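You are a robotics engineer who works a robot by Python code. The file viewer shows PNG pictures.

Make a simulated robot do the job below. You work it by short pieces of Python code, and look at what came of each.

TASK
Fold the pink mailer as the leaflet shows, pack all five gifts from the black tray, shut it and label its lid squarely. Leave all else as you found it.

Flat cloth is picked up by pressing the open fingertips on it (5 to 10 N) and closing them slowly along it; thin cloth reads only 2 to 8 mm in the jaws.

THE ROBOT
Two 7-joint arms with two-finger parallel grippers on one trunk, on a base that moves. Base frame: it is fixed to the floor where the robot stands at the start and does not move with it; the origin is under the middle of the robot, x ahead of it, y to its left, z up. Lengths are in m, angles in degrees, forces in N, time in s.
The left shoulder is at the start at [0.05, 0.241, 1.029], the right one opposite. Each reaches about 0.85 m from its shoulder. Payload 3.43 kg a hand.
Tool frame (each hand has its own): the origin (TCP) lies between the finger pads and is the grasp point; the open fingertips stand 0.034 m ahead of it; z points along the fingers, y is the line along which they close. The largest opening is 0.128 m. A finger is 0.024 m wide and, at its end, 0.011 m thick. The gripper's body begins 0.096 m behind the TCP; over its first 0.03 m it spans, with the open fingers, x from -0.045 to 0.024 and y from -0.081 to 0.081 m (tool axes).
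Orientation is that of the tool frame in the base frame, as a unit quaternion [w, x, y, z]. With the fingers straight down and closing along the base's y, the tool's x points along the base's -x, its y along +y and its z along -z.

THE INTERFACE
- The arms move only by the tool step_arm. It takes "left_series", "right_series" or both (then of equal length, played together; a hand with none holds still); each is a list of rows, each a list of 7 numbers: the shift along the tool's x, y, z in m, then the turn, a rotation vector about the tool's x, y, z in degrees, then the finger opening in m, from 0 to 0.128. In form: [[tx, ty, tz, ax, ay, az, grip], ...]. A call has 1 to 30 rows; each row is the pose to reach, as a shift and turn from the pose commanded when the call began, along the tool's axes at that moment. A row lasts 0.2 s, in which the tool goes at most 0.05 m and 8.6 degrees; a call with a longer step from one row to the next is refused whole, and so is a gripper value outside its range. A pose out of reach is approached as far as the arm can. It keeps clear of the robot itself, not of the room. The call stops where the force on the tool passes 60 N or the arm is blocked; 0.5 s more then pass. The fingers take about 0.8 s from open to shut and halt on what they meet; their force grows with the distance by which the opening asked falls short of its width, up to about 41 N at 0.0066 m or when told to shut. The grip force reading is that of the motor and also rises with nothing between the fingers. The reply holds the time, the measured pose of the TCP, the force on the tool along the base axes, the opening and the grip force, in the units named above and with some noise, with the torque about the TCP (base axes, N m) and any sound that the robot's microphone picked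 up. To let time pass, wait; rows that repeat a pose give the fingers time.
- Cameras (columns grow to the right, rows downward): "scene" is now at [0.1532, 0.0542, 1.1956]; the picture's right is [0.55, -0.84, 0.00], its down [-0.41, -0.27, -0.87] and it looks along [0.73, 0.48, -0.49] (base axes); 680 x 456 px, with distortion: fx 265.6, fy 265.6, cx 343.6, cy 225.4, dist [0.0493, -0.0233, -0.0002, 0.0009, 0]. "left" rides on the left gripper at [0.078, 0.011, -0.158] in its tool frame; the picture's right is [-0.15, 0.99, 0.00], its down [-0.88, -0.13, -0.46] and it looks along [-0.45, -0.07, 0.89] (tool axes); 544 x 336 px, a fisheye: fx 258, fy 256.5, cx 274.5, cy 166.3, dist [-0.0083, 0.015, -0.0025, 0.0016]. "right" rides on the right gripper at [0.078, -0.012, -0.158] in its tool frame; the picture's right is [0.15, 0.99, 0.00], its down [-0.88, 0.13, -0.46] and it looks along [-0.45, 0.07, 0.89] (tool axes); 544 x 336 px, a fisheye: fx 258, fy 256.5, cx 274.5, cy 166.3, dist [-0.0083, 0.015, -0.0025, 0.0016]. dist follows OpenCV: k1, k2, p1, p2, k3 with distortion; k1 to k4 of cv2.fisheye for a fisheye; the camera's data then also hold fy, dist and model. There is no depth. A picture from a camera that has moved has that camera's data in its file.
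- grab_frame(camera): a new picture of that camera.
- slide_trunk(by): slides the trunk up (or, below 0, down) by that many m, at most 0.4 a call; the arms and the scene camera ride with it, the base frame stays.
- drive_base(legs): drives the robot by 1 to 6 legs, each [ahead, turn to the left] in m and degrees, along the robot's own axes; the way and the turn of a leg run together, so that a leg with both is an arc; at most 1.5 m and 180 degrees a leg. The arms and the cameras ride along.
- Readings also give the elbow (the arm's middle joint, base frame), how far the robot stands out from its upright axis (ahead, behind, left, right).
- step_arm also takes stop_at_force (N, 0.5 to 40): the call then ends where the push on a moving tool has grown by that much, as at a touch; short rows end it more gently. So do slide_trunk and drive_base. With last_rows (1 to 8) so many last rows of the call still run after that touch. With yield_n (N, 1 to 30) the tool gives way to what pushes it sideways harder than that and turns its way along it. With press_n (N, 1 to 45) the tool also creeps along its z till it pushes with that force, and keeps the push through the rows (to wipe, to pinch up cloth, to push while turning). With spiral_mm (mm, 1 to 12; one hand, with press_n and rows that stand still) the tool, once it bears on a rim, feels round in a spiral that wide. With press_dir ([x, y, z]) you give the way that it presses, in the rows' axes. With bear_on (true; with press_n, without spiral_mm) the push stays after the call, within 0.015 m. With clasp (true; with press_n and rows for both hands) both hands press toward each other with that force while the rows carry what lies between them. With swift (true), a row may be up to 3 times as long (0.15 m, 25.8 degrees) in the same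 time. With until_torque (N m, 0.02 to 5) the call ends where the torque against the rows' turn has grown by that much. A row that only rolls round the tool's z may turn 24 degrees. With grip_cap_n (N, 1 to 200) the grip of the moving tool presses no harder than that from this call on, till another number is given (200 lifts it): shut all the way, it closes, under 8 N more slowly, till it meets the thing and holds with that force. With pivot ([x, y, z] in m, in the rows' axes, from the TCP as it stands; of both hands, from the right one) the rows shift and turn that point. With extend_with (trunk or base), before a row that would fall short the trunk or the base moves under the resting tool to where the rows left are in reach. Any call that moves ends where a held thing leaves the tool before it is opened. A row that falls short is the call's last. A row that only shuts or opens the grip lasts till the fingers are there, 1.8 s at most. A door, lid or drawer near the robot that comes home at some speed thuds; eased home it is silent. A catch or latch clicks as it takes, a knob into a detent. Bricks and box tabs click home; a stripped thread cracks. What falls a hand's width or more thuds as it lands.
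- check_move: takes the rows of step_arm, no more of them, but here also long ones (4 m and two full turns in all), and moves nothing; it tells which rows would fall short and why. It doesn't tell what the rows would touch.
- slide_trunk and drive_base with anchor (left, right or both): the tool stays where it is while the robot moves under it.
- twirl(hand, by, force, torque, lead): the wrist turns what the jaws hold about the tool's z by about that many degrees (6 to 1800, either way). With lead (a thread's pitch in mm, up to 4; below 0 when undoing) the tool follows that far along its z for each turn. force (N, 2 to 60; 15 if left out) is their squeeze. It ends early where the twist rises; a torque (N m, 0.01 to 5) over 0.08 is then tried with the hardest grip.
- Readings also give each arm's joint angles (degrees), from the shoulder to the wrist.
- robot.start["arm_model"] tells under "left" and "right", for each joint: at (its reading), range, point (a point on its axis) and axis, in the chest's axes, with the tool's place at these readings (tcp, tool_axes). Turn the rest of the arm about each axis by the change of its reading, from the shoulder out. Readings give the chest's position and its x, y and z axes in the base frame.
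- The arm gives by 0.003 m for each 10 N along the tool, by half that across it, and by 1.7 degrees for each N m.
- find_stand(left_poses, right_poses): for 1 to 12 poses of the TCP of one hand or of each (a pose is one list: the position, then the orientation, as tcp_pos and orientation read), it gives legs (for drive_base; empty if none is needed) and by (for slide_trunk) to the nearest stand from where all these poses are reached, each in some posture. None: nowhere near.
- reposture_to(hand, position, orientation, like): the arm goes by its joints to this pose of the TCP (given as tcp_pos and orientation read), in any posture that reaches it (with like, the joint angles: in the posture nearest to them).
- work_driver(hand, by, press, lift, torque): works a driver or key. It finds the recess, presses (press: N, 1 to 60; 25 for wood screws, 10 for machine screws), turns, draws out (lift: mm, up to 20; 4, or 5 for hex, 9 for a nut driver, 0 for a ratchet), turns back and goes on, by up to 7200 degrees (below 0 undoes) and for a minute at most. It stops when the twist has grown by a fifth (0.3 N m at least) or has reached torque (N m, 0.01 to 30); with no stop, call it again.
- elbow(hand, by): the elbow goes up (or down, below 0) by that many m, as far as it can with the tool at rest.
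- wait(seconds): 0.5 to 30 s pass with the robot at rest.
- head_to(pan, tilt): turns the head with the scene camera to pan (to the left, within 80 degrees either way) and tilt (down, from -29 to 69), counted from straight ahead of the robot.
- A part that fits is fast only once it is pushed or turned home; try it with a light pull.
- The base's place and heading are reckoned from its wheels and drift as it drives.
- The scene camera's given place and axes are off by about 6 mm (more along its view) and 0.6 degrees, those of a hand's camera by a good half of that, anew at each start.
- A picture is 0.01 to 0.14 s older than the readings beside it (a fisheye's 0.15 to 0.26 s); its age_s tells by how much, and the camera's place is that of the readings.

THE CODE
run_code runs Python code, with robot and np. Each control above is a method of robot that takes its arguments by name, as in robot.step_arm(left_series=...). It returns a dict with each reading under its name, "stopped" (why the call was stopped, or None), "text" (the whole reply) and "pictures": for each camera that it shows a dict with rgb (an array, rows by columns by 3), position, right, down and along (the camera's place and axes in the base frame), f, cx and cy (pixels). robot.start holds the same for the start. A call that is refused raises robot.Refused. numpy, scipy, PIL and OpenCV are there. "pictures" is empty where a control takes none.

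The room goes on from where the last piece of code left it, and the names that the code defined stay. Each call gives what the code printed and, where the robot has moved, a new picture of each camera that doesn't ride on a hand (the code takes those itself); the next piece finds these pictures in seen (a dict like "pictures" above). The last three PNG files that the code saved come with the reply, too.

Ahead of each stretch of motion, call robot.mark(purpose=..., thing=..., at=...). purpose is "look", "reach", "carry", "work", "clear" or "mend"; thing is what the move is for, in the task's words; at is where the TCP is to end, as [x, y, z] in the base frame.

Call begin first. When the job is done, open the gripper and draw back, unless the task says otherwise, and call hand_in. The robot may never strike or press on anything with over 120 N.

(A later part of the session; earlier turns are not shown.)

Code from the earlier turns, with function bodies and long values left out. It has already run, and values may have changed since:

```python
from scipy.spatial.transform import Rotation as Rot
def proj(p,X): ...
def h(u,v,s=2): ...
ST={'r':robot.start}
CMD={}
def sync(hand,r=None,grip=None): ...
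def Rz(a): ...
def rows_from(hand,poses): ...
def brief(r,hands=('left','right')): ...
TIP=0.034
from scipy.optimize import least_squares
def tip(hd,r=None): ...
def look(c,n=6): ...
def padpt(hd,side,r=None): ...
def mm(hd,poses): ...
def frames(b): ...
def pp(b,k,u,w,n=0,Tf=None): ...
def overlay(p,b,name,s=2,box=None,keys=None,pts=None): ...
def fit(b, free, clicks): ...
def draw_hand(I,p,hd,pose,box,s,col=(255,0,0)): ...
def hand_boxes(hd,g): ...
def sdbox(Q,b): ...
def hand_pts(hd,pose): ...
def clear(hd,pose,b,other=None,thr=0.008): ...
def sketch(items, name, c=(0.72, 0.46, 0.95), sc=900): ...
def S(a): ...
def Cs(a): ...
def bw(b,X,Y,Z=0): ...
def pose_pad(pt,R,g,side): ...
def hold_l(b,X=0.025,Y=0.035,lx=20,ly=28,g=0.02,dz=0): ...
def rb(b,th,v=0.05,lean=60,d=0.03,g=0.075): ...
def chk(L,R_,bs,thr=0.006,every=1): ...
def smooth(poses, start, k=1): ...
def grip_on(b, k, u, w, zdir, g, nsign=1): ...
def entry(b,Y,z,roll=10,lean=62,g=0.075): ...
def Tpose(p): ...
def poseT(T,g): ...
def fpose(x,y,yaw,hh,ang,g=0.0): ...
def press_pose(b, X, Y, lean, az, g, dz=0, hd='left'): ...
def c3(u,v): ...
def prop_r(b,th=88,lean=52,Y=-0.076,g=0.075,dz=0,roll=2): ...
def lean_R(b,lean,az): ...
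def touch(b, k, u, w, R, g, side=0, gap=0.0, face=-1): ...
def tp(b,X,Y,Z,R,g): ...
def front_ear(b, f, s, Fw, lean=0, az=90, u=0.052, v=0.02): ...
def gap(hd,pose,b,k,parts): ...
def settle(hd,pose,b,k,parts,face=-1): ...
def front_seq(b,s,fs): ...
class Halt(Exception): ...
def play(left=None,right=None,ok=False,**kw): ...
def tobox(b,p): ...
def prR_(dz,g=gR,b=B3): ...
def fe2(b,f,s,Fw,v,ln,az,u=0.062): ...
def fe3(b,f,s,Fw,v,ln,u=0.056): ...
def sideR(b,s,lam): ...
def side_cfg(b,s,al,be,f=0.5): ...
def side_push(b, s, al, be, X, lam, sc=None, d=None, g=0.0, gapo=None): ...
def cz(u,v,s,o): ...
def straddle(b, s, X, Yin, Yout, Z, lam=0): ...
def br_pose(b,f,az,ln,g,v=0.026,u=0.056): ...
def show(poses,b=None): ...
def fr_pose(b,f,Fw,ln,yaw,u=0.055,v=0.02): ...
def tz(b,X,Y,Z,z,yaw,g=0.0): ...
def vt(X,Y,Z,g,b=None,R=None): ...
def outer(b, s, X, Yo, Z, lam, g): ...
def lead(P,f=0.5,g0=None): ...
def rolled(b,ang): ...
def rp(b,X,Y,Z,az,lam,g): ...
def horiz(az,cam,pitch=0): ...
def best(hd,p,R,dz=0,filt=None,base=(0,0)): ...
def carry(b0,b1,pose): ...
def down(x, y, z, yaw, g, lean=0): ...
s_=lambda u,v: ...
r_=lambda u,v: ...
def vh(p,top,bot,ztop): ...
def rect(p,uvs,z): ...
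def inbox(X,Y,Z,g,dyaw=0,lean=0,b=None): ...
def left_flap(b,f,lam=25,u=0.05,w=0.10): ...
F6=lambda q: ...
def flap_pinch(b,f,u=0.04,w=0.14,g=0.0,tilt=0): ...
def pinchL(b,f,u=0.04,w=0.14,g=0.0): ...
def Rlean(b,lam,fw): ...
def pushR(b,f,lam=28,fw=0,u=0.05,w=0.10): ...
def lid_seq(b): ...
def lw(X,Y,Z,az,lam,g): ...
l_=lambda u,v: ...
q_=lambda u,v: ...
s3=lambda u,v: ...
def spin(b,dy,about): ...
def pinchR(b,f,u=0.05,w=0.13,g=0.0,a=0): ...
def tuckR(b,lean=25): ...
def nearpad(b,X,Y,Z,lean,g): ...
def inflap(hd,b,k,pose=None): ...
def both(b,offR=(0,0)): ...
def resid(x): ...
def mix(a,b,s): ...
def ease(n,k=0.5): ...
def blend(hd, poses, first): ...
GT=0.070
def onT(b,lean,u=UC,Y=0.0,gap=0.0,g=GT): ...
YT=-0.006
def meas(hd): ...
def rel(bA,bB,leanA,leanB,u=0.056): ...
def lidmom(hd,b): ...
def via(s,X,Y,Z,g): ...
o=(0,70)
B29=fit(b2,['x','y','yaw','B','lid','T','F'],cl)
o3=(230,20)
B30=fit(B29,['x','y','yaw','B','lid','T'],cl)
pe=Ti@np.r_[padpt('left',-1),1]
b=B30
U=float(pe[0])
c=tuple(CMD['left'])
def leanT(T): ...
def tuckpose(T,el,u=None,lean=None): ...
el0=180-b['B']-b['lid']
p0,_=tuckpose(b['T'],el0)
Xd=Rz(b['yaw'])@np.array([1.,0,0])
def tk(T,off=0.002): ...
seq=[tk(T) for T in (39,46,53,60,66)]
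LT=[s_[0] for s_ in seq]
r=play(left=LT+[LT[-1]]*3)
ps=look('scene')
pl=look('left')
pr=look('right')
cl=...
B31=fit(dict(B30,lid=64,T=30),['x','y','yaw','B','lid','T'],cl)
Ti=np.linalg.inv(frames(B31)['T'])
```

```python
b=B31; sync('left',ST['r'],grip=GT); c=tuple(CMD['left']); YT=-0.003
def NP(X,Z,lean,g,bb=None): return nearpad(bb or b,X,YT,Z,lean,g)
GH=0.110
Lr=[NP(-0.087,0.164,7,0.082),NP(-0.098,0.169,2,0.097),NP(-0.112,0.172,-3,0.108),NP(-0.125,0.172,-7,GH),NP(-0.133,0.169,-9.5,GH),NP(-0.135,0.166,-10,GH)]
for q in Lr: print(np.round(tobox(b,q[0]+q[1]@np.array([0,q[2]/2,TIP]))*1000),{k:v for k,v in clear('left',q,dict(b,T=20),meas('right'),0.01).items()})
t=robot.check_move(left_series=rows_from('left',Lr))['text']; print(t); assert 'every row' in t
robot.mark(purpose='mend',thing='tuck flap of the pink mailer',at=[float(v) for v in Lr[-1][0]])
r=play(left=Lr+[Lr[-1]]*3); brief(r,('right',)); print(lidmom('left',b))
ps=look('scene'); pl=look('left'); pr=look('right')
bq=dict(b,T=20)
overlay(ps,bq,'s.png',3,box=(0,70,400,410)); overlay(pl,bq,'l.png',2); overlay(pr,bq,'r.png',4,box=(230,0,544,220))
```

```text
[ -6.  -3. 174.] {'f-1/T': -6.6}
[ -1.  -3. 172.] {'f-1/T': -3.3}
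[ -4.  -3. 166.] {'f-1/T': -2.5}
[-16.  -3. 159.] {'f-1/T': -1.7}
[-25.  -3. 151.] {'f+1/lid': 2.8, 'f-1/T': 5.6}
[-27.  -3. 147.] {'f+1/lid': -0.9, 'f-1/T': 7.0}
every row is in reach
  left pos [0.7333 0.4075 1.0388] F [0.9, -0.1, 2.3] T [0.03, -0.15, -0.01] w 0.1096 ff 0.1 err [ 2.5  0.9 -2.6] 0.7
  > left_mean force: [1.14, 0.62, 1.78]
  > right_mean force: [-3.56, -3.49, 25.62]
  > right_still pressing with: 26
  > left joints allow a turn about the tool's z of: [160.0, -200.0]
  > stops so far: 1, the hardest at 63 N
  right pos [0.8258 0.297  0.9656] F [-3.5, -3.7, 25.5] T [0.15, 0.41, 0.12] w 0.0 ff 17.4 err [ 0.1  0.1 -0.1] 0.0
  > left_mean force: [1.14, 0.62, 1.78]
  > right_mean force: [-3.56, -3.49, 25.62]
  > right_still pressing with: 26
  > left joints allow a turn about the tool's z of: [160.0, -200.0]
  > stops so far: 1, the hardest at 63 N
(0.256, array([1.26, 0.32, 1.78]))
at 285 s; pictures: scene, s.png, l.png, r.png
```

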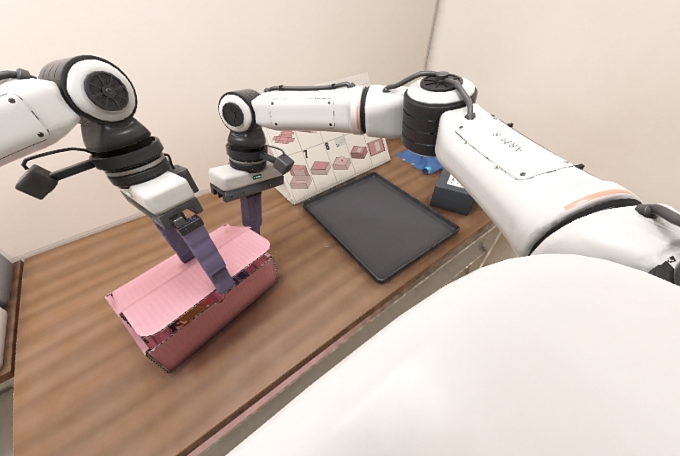

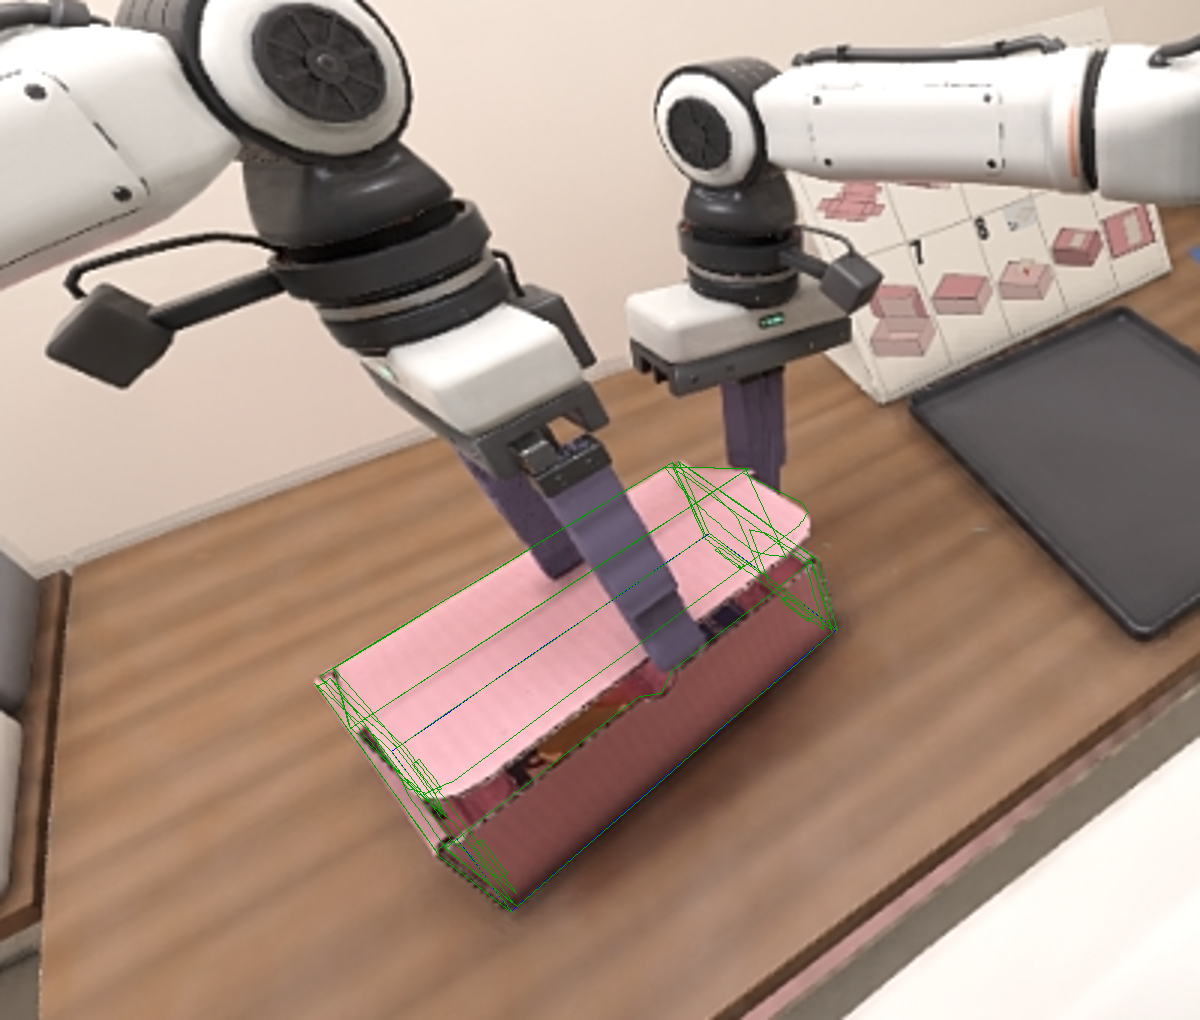

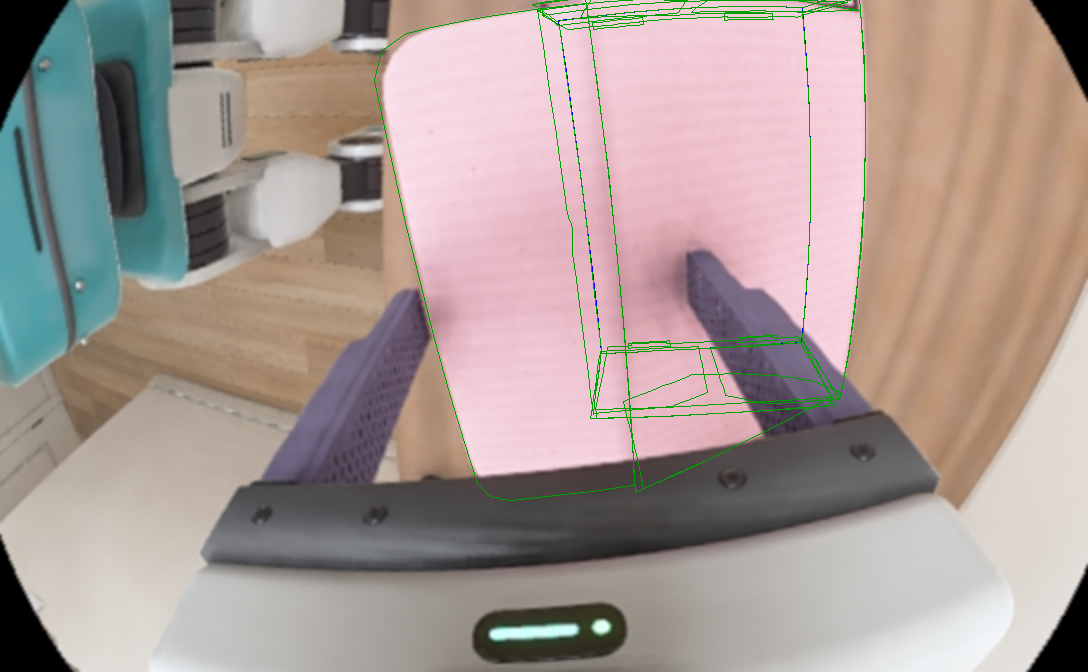

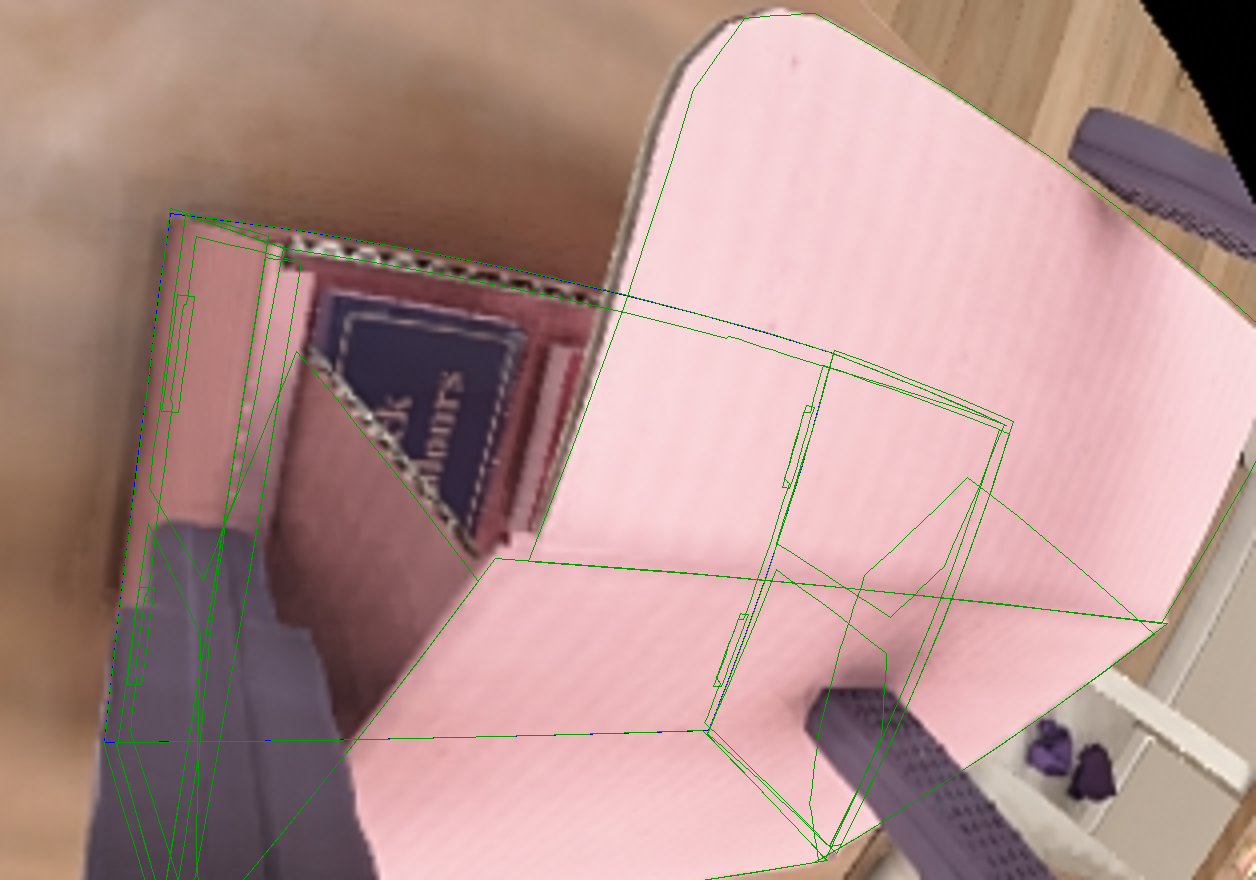

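```python
def line_fit(obs,b,X0,Z0):
    # a line along the box's Y at (X,Z), from pixels on it
    def res(x):
        out=[]
        for p,uv in obs:
            Q=proj(p,np.array([bw(b,x[0]/1000,y,x[1]/1000) for y in np.linspace(-0.13,0.13,131)]))
            d=np.linalg.norm(Q-np.array(uv),axis=1); i=min(max(d.argmin(),1),129); t=Q[i+1]-Q[i-1]; t/=np.linalg.norm(t); v=np.array(uv)-Q[i]
            out.append(t[0]*v[1]-t[1]*v[0])
        return np.array(out)
    s=least_squares(res,[X0*1000,Z0*1000],diff_step=1e-3); return np.round(s.x,1),np.round(s.fun,1)
o4=(230,0)
obs=[(pl,h(399,190)),(pl,h(420,285)),(pl,h(455,402)),(pr,cz(900,60,4,o4)),(pr,cz(1000,122,4,o4)),(pr,cz(1150,235,4,o4))]
print('hand cams',line_fit(obs,b,-0.126,0.17))
print('all',line_fit(obs+[(ps,cz(500,771,3,o)),(ps,cz(600,697,3,o)),(ps,cz(760,572,3,o))],b,-0.126,0.17))
print('near',np.round(tobox(b,padpt('left',-1)),4),'far',np.round(tobox(b,padpt('left',1)),4))
m=meas('left'); pts=np.array([m[0]+m[1]@np.array([x_,-m[2]/2-t_,TIP-d_]) for x_ in (-0.0115,0.0115) for t_,d_ in ((0,0),(0.011,0),(0,0.01),(0,0.02))])
overlay(pr,None,'r.png',10,box=(470,10,544,80),pts=pts); overlay(pl,None,'l.png',8,box=(160,110,260,210),pts=pts); overlay(ps,None,'s.png',10,box=(190,250,270,320),pts=pts)
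```

```text
hand cams (array([-126.3,  170.5]), array([ 0.1, -0.8,  0.7, -0.1, -0.3,  0.5]))
all (array([-128.5,  165.5]), array([-0.3, -1.1,  0.4,  0.3,  0.1,  0.7, -0.1, -0.5,  0.5]))
near [-0.1319 -0.003   0.1626] far [-0.0237 -0.0025  0.1449]
at 285 s; pictures: r.png, l.png, s.png
```

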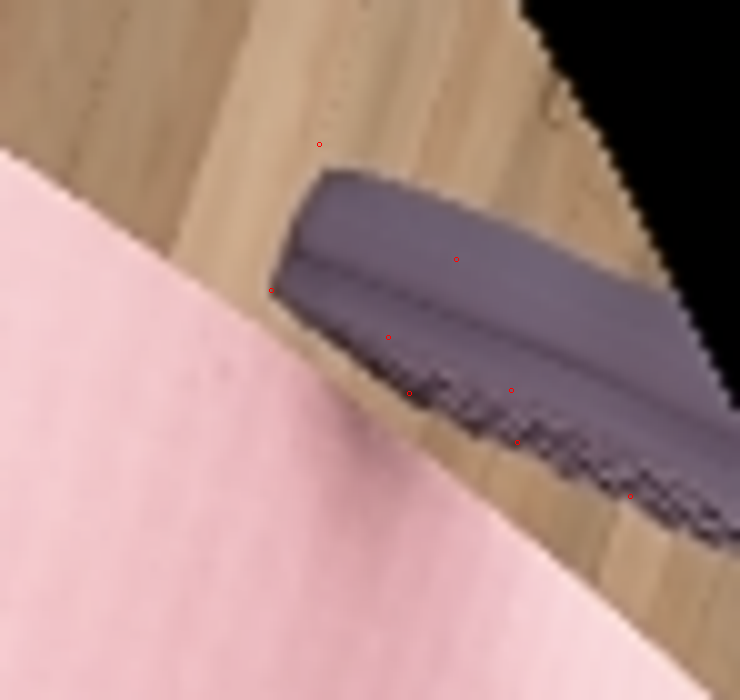

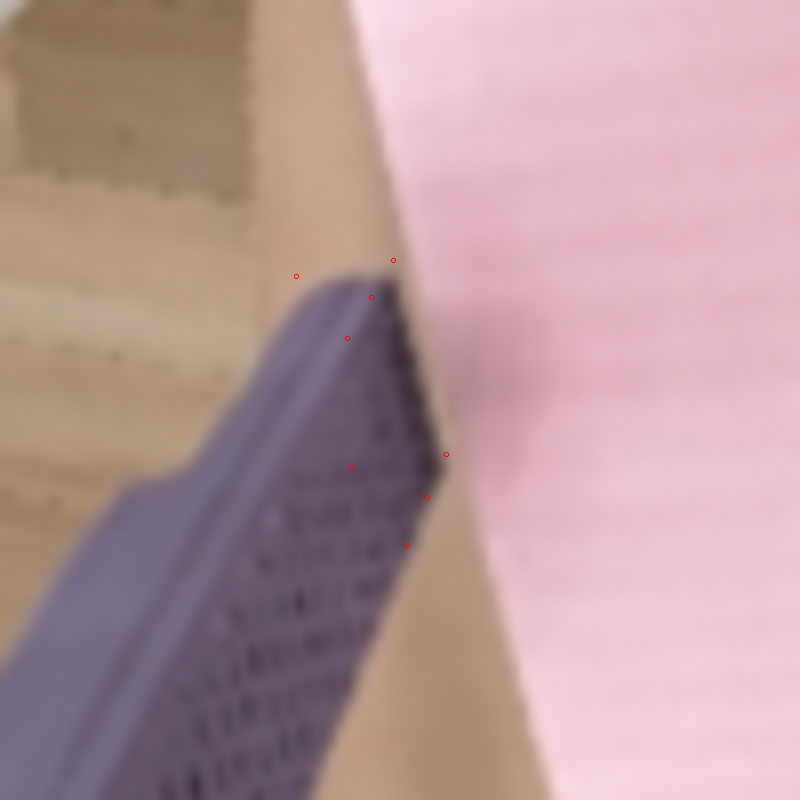

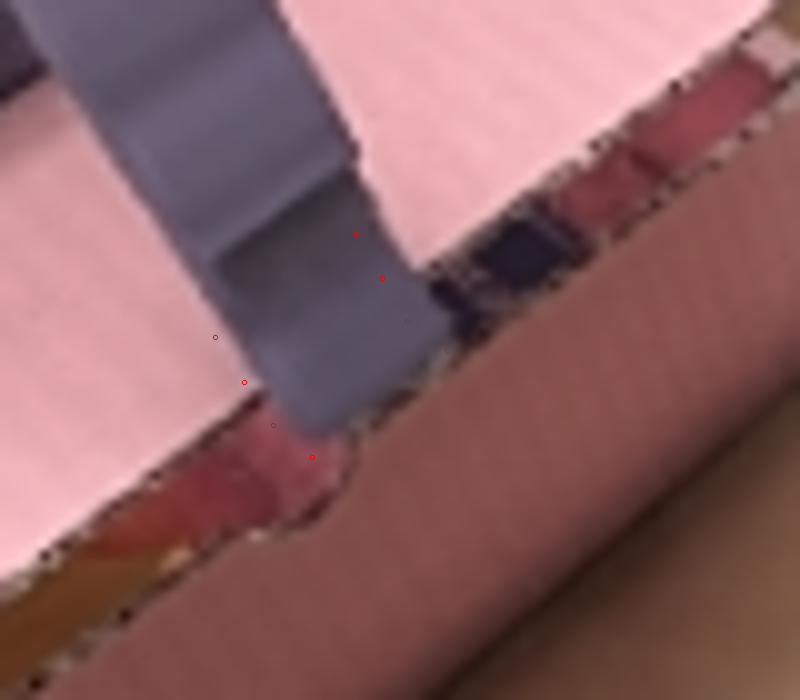

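```python
sync('left',ST['r'],grip=GH); b=dict(B31,B=86.5)
HXZ=tobox(b,pp(b,'lid',0,0))[[0,2]]; print(HXZ)
def cfg(L,phi):
    T=np.degrees(np.arccos((L*L-0.154**2-0.0765**2)/(2*0.154*0.0765))); el=phi+np.degrees(np.arctan2(0.0765*S(T),0.154+0.0765*Cs(T)))
    return dict(b,T=T,lid=180-b['B']-el),el
def hook(cc,d,g,clr=0.004,push=0.0,lmin=-10):
    E=tobox(b,pp(cc,'T',0.0765,0,-0.0015))[[0,2]]; ch=(HXZ-E)/np.linalg.norm(HXZ-E); E=E+ch*push
    Tl=frames(cc)['lid']
    for lam in np.arange(lmin,40,0.25):
        tipn=E+d*np.array([S(lam),-Cs(lam)]); far=tipn+g*np.array([Cs(lam),S(lam)])
        if -(Tl[:3,2]@(bw(b,far[0],0,far[1])-Tl[:3,3]))-0.0015>=clr: break
    return NP(tipn[0],tipn[1],lam,g),lam,tipn
Lr=[NP(-0.1298,0.1605,-9,GH)]; cfs=[]
for L,clr,push in ((0.2235,0.003,0.001),(0.217,0.005,0.002),(0.207,0.005,0.002),(0.195,0.005,0.002),(0.183,0.005,0.002),(0.171,0.005,0.002)):
    cc,el=cfg(L,21.5-(0.227-L)/0.074*15.5); q,lam,tn=hook(cc,0.0065,GH,clr,push); Lr.append(q); cfs.append(cc)
    print(round(cc['T']),round(el,1),lam,np.round(tn*1000,1),clear('left',q,cc,meas('right'),0.008))
t=robot.check_move(left_series=rows_from('left',Lr))['text']; print(t); assert 'every row' in t
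robot.mark(purpose='work',thing='tuck flap of the pink mailer',at=[float(v) for v in Lr[-1][0]])
r=play(left=Lr+[Lr[-1]]*3); brief(r,('right',)); print(lidmom('left',b))
ps=look('scene'); pl=look('left'); pr=look('right')
B32=cfs[-1]
overlay(ps,B32,'s.png',3,box=(0,70,400,410)); overlay(pl,B32,'l.png',2); overlay(pr,B32,'r.png',4,box=(230,0,544,220))
```

```text
[0.0844 0.0828]
30 30.7 -5.0 [-124.2  156.8] {'f+1/lid': 3.7, 'f-1/T': -2.3}
42 33.0 1.0 [-118.5  149.3] {'f+1/lid': 5.2, 'f-1/T': -3.2}
56 35.1 6.75 [-111.1  138.8] {'f+1/lid': 5.5, 'f-1/T': -3.0}
69 36.3 11.25 [-101.8  127. ] {'f+1/lid': 5.4, 'f-1/T': -2.7}
80 36.6 14.0 [-92.  116.1] {'f+1/lid': 5.1, 'f-1/T': -2.5}
91 36.3 15.25 [-81.7 106.1] {'f+1/lid': 5.1, 'f-1/T': -2.4}
every row is in reach
  left pos [0.767  0.416  1.0054] F [0.5, -1.1, 2.3] T [0.04, -0.16, 0.01] w 0.1098 ff 0.8 err [0.  0.  0.5] 0.3
  > left_mean force: [-0.41, -0.29, 2.73]
  > right_mean force: [-3.56, -3.31, 24.85]
  > right_still pressing with: 26
  > left joints allow a turn about the tool's z of: [170.0, -170.0]
  > stops so far: 1, the hardest at 63 N
  right pos [0.8259 0.297  0.9656] F [-4.0, -3.3, 26.1] T [0.2, 0.38, 0.08] w 0.0 ff 17.9 err [ 0.2  0.1 -0.1] 0.0
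  > left_mean force: [-0.41, -0.29, 2.73]
  > right_mean force: [-3.56, -3.31, 24.85]
  > right_still pressing with: 26
  > left joints allow a turn about the tool's z of: [170.0, -170.0]
  > stops so far: 1, the hardest at 63 N
(0.134, array([-0.47, -0.18,  2.73]))
at 287 s; pictures: scene, s.png, l.png, r.png
```

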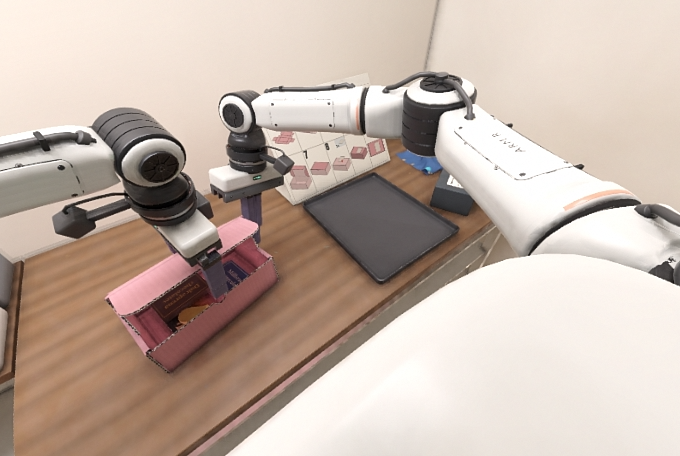

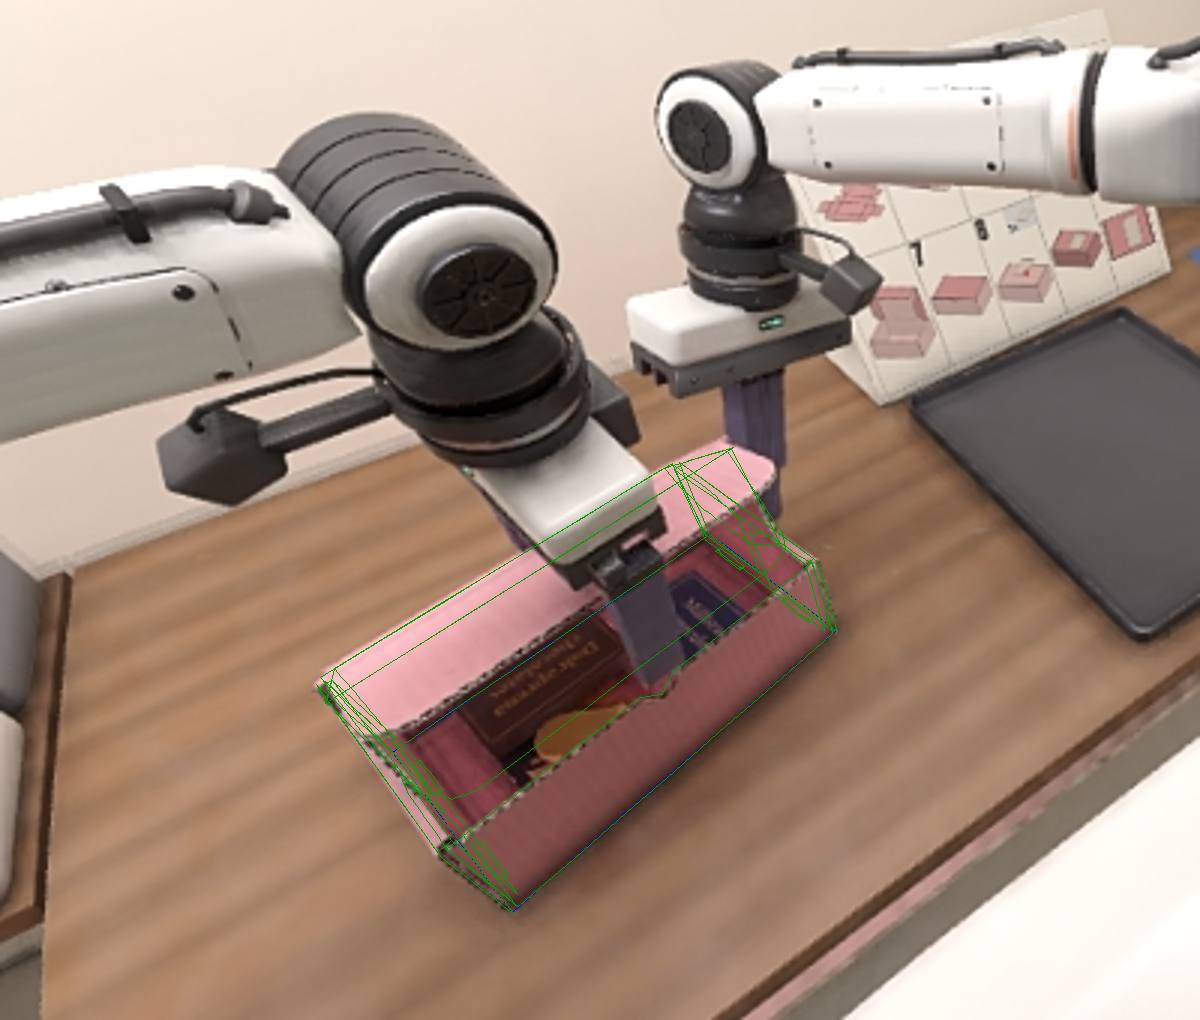

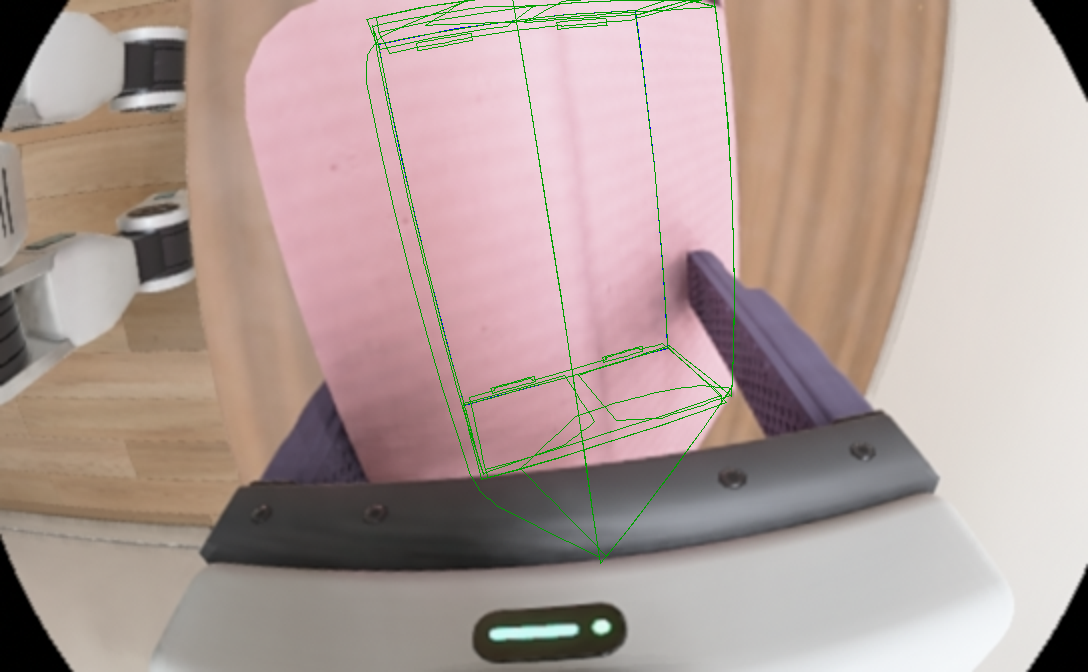

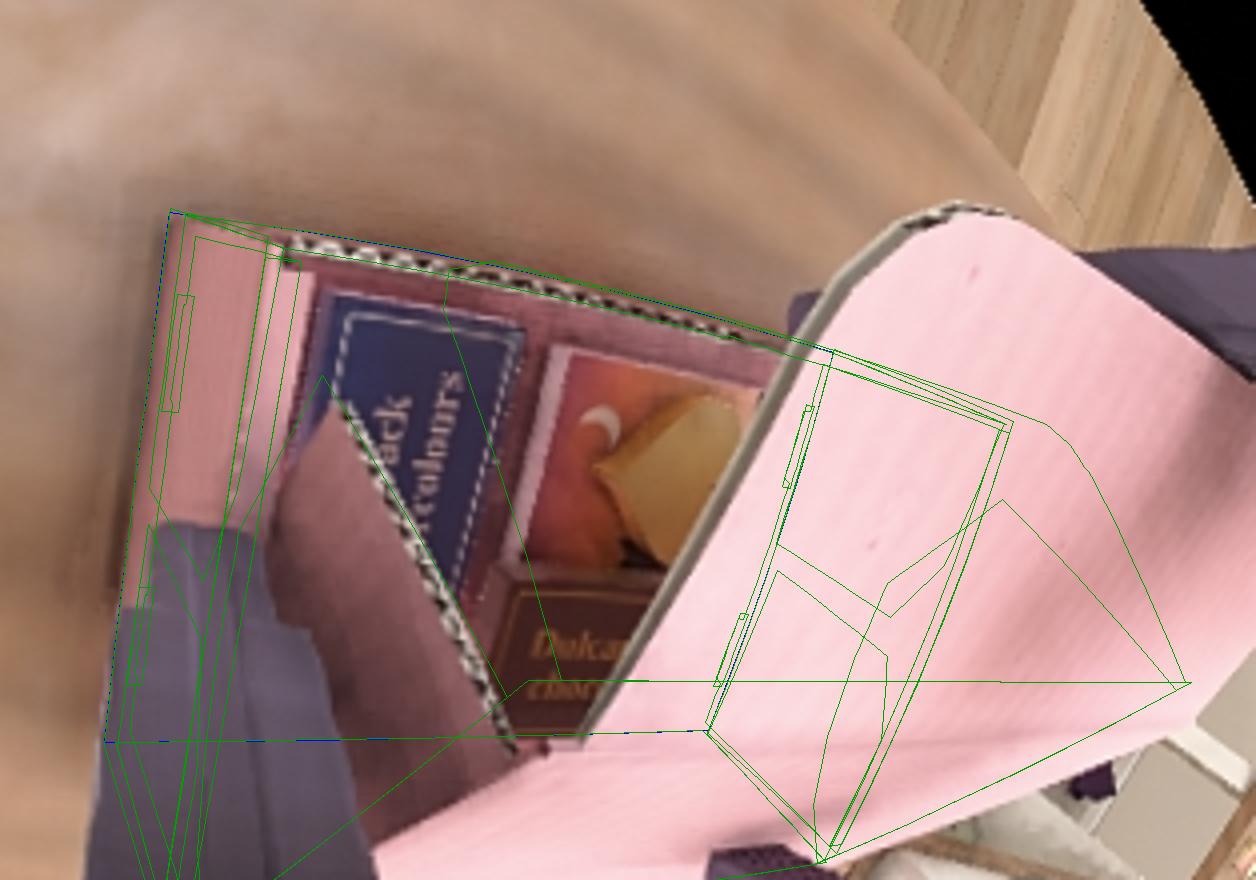

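```python
cl=[(pr,('F',0.083,0.1195),cz(290,243,4,o4)),(pr,('DR',0.075,0.121),cz(338,403,4,o4)),(pr,('DR',0,0.149),cz(513,748,4,o4)),(pr,('T',0,-0.107),cz(582,738,4,o4)),(pr,('lid',0.154,0.112),cz(1196,722,4,o4)),(pr,('T',0.0765,-0.093),cz(975,208,4,o4)),
    (pl,('lid',0,0.112),h(719,5)),(pl,('T',0.0765,0.093),h(245,85)),
    (ps,('lid',0.154,-0.112),cz(724,436,3,o)),(ps,('F',0.083,-0.1195),cz(447,846,3,o)),(ps,('F',0.072,0),cz(662,700,3,o)),(ps,('T',0.0765,0.093),cz(385,737,3,o))]
B33=fit(dict(b,lid=52,T=24),['B','lid','T'],cl); print('el',180-B33['B']-B33['lid'])
Li_=np.linalg.inv(frames(B33)['lid'])
print('far tip in lid',np.round(Li_@np.r_[padpt('left',1),1],4),'near',np.round(tobox(B33,padpt('left',-1)),4),'edge',np.round(tobox(B33,pp(B33,'T',0.0765,0)),4))
print(clear('left',meas('left'),B33,None,0.01)); print('right tip',np.round(tobox(B33,tip('right')),4))
b=dict(B31,B=87)
def cf_(el,T,B=87): return dict(b,B=B,lid=180-B-el,T=T)
def FP(el,rf,lam,g):
    P_=tobox(b,pp(cf_(el,22),'lid',rf,0,-0.0015)); return NP(P_[0]-g*Cs(lam),P_[2]-g*S(lam),lam,g)
KA=[(41,0.090,9,0.121),(39,0.100,3,0.126),(35,0.107,-1.5,0.126),(29,0.111,-3.5,0.126),(22,0.113,-4.5,0.126),(15,0.113,-3.5,0.124),(9,0.108,0,0.117),(5,0.103,4.5,0.112),(3,0.101,8,0.110)]
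LA=[FP(*k) for k in KA]
for k,q in zip(KA,LA): print(k,np.round(tobox(b,q[0]+q[1]@np.array([0,-q[2]/2,TIP]))*1000),clear('left',q,cf_(k[0],22),meas('right'),0.012),clear('right',meas('right'),cf_(k[0],22),None,0.003))
sync('left',ST['r'],grip=GH)
print(robot.check_move(left_series=rows_from('left',LA))['text'],mm('left',LA[::2]))
```

```text
{'B': np.float64(84.3669), 'lid': np.float64(56.7817), 'T': np.float64(22.2226)} res [1.9 1.8 4.8 5.6 1.5 1.7 1.5 4.3 0.3 1.  1.9 7.1]
el 38.85142778084912
far tip in lid [ 0.0824 -0.0032 -0.0018  1.    ] near [-0.0814 -0.0028  0.1065] edge [-0.1058  0.      0.2011]
{'f+1/lid': 0.9, 'f-3/T': 0.1}
right tip [-0.0102 -0.1255  0.0809]
(41, 0.09, 9, 0.121) [-103.   -3.  124.] {'f+1/lid': 0.9, 'f-2/T': 10.7, 'f-3/T': 9.7} {'f+1/DR': 0.6, 'f+1/R': -3.0, 'f-1/R': 1.0, 'f+1/Rs': -3.0, 'f-1/Rs': 1.3, 'f+1/Ri': -1.5}
(39, 0.1, 3, 0.126) [-119.   -3.  140.] {'f+1/lid': 0.0, 'f-2/T': 11.5} {'f+1/DR': 0.8, 'f+1/R': -3.0, 'f-1/R': 1.0, 'f+1/Rs': -3.0, 'f-1/Rs': 1.3, 'f+1/Ri': -1.5}
(35, 0.107, -1.5, 0.126) [-129.   -3.  149.] {'f+1/lid': 0.3, 'f-1/T': 11.0, 'f-2/T': 9.5} {'f+1/DR': 0.6, 'f+1/R': -3.0, 'f-1/R': 1.0, 'f+1/Rs': -3.0, 'f-1/Rs': 1.3, 'f+1/Ri': -1.5}
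(29, 0.111, -3.5, 0.126) [-138.   -3.  146.] {'f+1/lid': 0.3, 'f-1/T': 8.7} {'f+1/DR': 0.9, 'f+1/R': -3.0, 'f-1/R': 1.0, 'f+1/Rs': -3.0, 'f-1/Rs': 1.3, 'f+1/Ri': -1.5}
(22, 0.113, -4.5, 0.126) [-146.   -3.  136.] {'f+1/lid': 0.2, 'f-1/T': 8.7} {'f+1/DR': 0.9, 'f+1/R': -3.0, 'f-1/R': 1.0, 'f+1/Rs': -3.0, 'f-1/Rs': 1.3, 'f+1/Ri': -1.5}
(15, 0.113, -3.5, 0.124) [-149.   -3.  121.] {'f+1/lid': 0.2, 'f-1/T': 9.5} {'f+1/DR': 1.1, 'f+1/R': -3.0, 'f-1/R': 1.0, 'f+1/Rs': -3.0, 'f-1/Rs': 1.3, 'f+1/Ri': -1.5}
(9, 0.108, 0, 0.117) [-140.   -3.  101.] {'f+1/lid': 0.0, 'f-1/T': 9.0} {'f+1/DR': 1.0, 'f+1/R': -3.0, 'f-1/R': 1.0, 'f+1/Rs': -3.0, 'f-1/Rs': 1.3, 'f+1/Ri': -1.5}
(5, 0.103, 4.5, 0.112) [-130.   -3.   85.] {'f+1/lid': 0.3, 'f-1/T': 5.2} {'f+1/lid': 2.8, 'f+1/DR': 1.1, 'f+1/R': -3.0, 'f-1/R': 1.0, 'f+1/Rs': -3.0, 'f-1/Rs': 1.3, 'f+1/Ri': -1.5}
(3, 0.101, 8, 0.11) [-126.   -3.   74.] {'f+1/lid': 0.2, 'f-1/T': 1.3} {'f+1/lid': 2.2, 'f+1/DR': 1.3, 'f+1/R': -3.0, 'f-1/R': 1.0, 'f+1/Rs': -3.0, 'f-1/Rs': 1.3, 'f+1/Ri': -1.5}
every row is in reach [26, 25, 25, 26, 27]
at 287 s; pictures: scene
```

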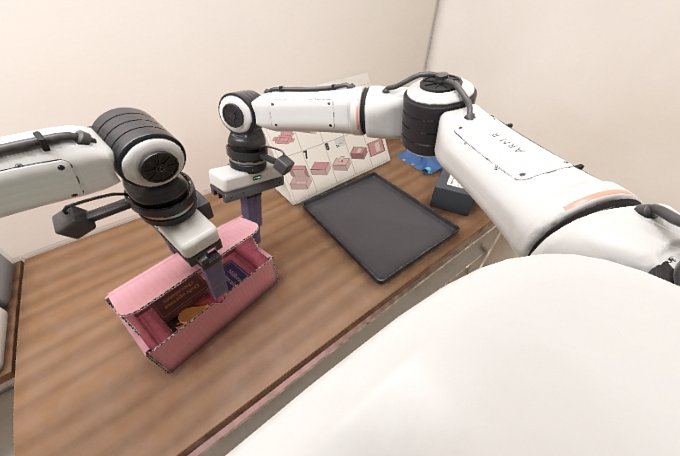

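```python
KA[0]=(40,0.090,9,0.123); KA[1]=(38.5,0.100,3,0.126); KA[-1]=(3.5,0.101,8,0.110)
LA=[FP(*k) for k in KA]
robot.mark(purpose='mend',thing='tuck flap of the pink mailer',at=[float(v) for v in LA[-1][0]])
r=play(left=LA+[LA[-1]]*3); brief(r,('right',)); print(lidmom('left',b))
ps=look('scene'); pl=look('left'); pr=look('right')
B34=cf_(3.5,22)
print('near',np.round(tobox(b,padpt('left',-1)),4),'far',np.round(tobox(b,padpt('left',1)),4))
overlay(ps,B34,'s.png',3,box=(0,70,400,410)); overlay(pl,B34,'l.png',2); overlay(pr,B34,'r.png',4,box=(230,0,544,220))
```

```text
left pos [0.7292 0.4054 0.9685] F [-0.8, -0.1, 0.9] T [0.02, -0.04, 0.02] w 0.1099 ff 0.0 err [-0.3 -0.9  0.4] 0.5
  > left_mean force: [-1.19, -0.29, 2.04]
  > right_mean force: [-3.63, -3.69, 24.8]
  > right_still pressing with: 26
  > left joints allow a turn about the tool's z of: [170.0, -170.0]
  > stops so far: 1, the hardest at 63 N
  right pos [0.8258 0.2985 0.9633] F [-4.3, -2.8, 25.7] T [0.16, 0.43, 0.06] w 0.0 ff 18.2 err [ 0.1  1.6 -2.4] 0.2
  > left_mean force: [-1.19, -0.29, 2.04]
  > right_mean force: [-3.63, -3.69, 24.8]
  > right_still pressing with: 26
  > left joints allow a turn about the tool's z of: [170.0, -170.0]
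  > stops so far: 1, the hardest at 63 N
(0.242, array([-1.22,  0.02,  2.04]))
near [-0.1267 -0.0039  0.076 ] far [-0.0178 -0.0041  0.0906]
at 289 s; pictures: scene, s.png, l.png, r.png
```

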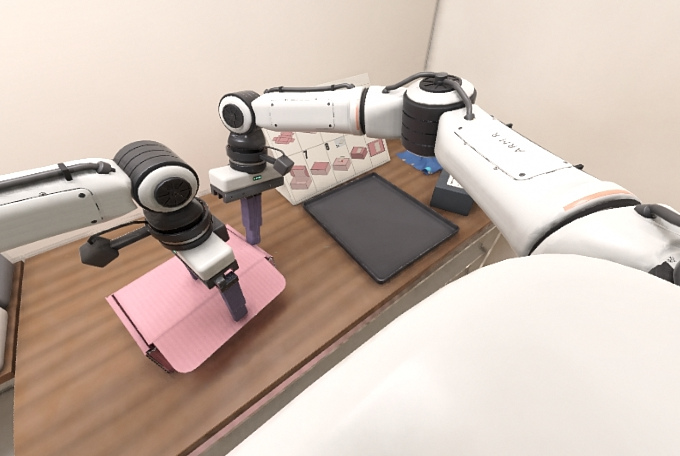

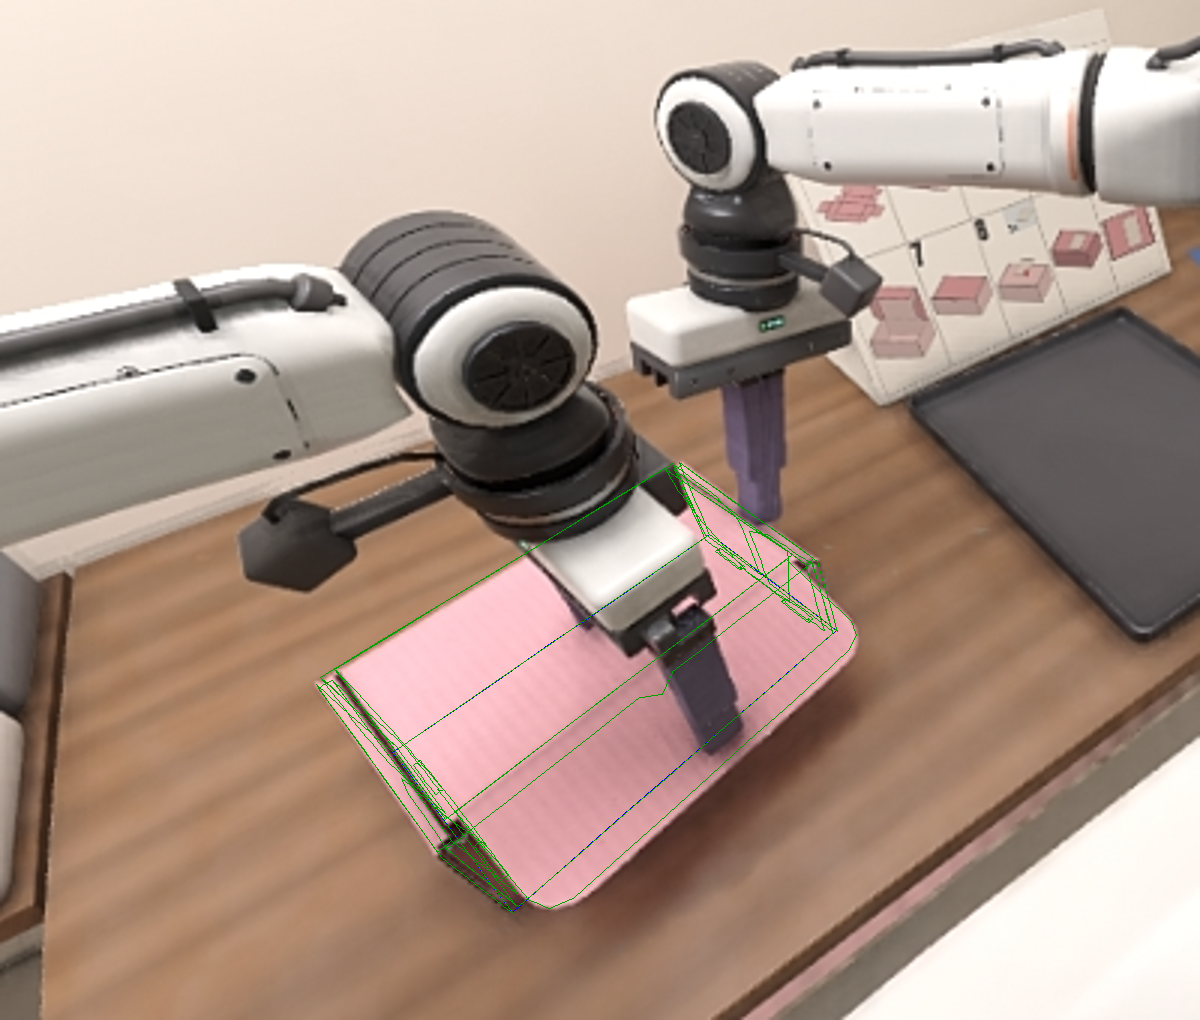

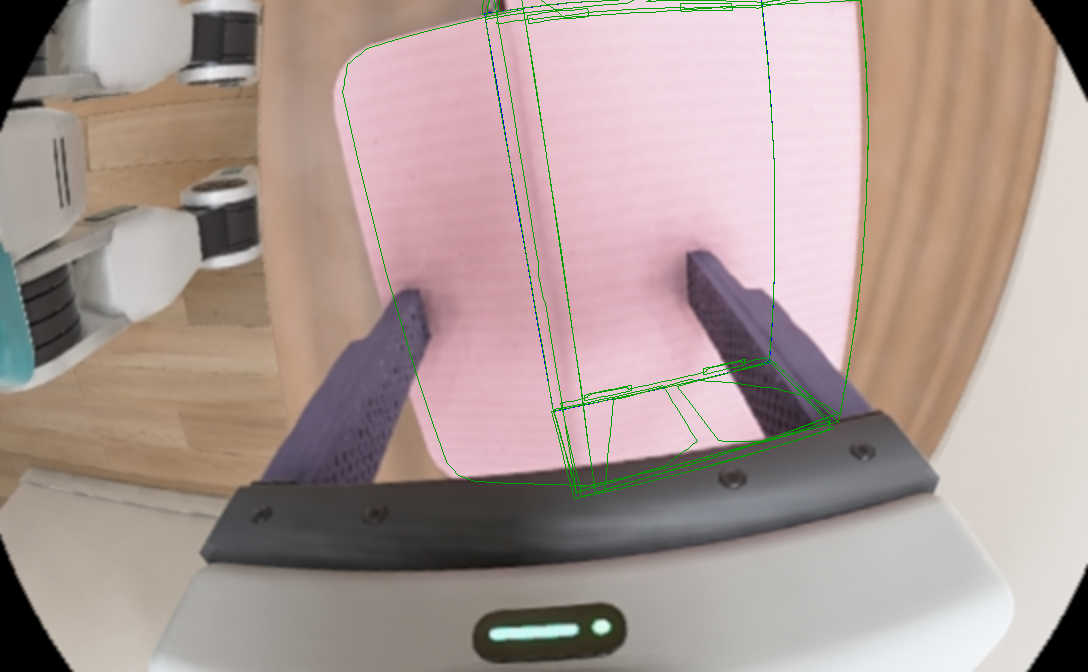

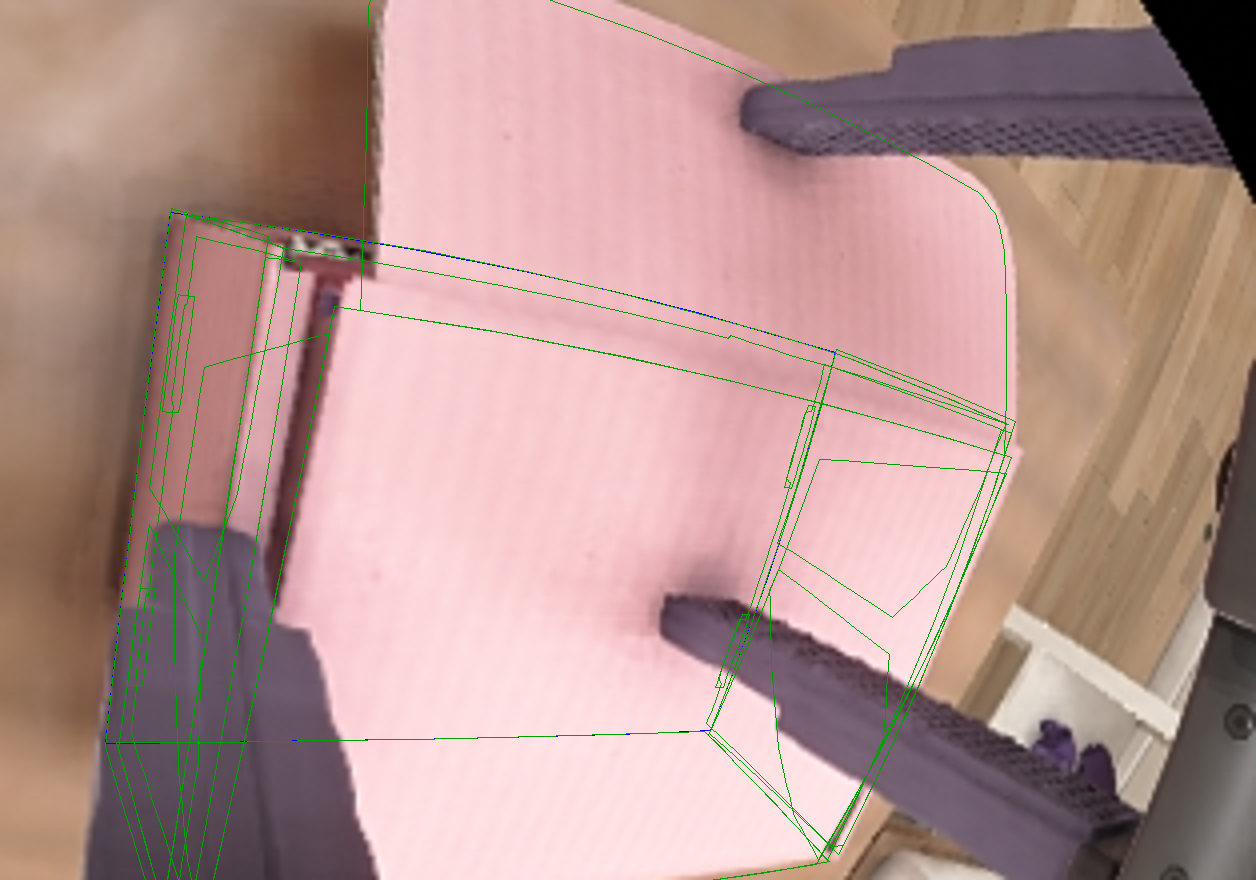

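```python
cl=[(pr,('F',0.083,0.1195),cz(290,243,4,o4)),(pr,('lid',0.154,-0.112),cz(343,283,4,o4)),(pr,('T',0,-0.107),cz(375,279,4,o4)),(pr,('lid',0.154,0.112),cz(1022,452,4,o4)),(pr,('T',0.072,0.103),cz(987,187,4,o4)),(pr,('base',-0.0793,-0.123),cz(175,217,4,o4)),
    (pl,('T',0.0765,0.093),h(334,100)),(pl,('lid',0.154,0.112),h(505,0)),
    (ps,('F',0.083,-0.1195),cz(447,846,3,o)),(ps,('T',0.0765,0.093),cz(582,898,3,o)),(ps,('T',0.072,-0.103),cz(858,636,3,o)),(ps,('lid',0.154,0.112),cz(452,822,3,o)),(ps,('lid',0,0.112),cz(335,668,3,o))]
B35=fit(B34,['x','y','yaw','B','lid','T'],cl); print('el',180-B35['B']-B35['lid'])
Ti=np.linalg.inv(frames(B35)['T'])
print('near pad edge in T',np.round(Ti@np.r_[padpt('left',-1),1],4),'hinge',np.round(tobox(B35,pp(B35,'T',0,0)),4),'wall',np.round(tobox(B35,pp(B35,'F',0.083,0)),4))
print('far in lid',np.round(np.linalg.inv(frames(B35)['lid'])@np.r_[padpt('left',1),1],4))
overlay(ps,B35,'s.png',3,box=(0,70,400,410)); overlay(pl,B35,'l.png',2); overlay(pr,B35,'r.png',4,box=(230,0,544,220))
```

```text
{'x': np.float64(0.8021), 'y': np.float64(0.4278), 'yaw': np.float64(14.6639), 'B': np.float64(90.5029), 'lid': np.float64(84.9772), 'T': np.float64(26.6368)} res [2.1 0.7 2.1 2.4 4.1 2.1 2.1 0.4 1.3 1.7 1.4 1.  2.5]
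el 4.5199036297460395
near pad edge in T [ 0.0546 -0.0031 -0.0015  1.    ] hinge [-0.0749  0.      0.0951] wall [-0.0786 -0.      0.083 ]
far in lid [ 0.096  -0.0037 -0.      1.    ]
at 289 s; pictures: s.png, l.png, r.png
```

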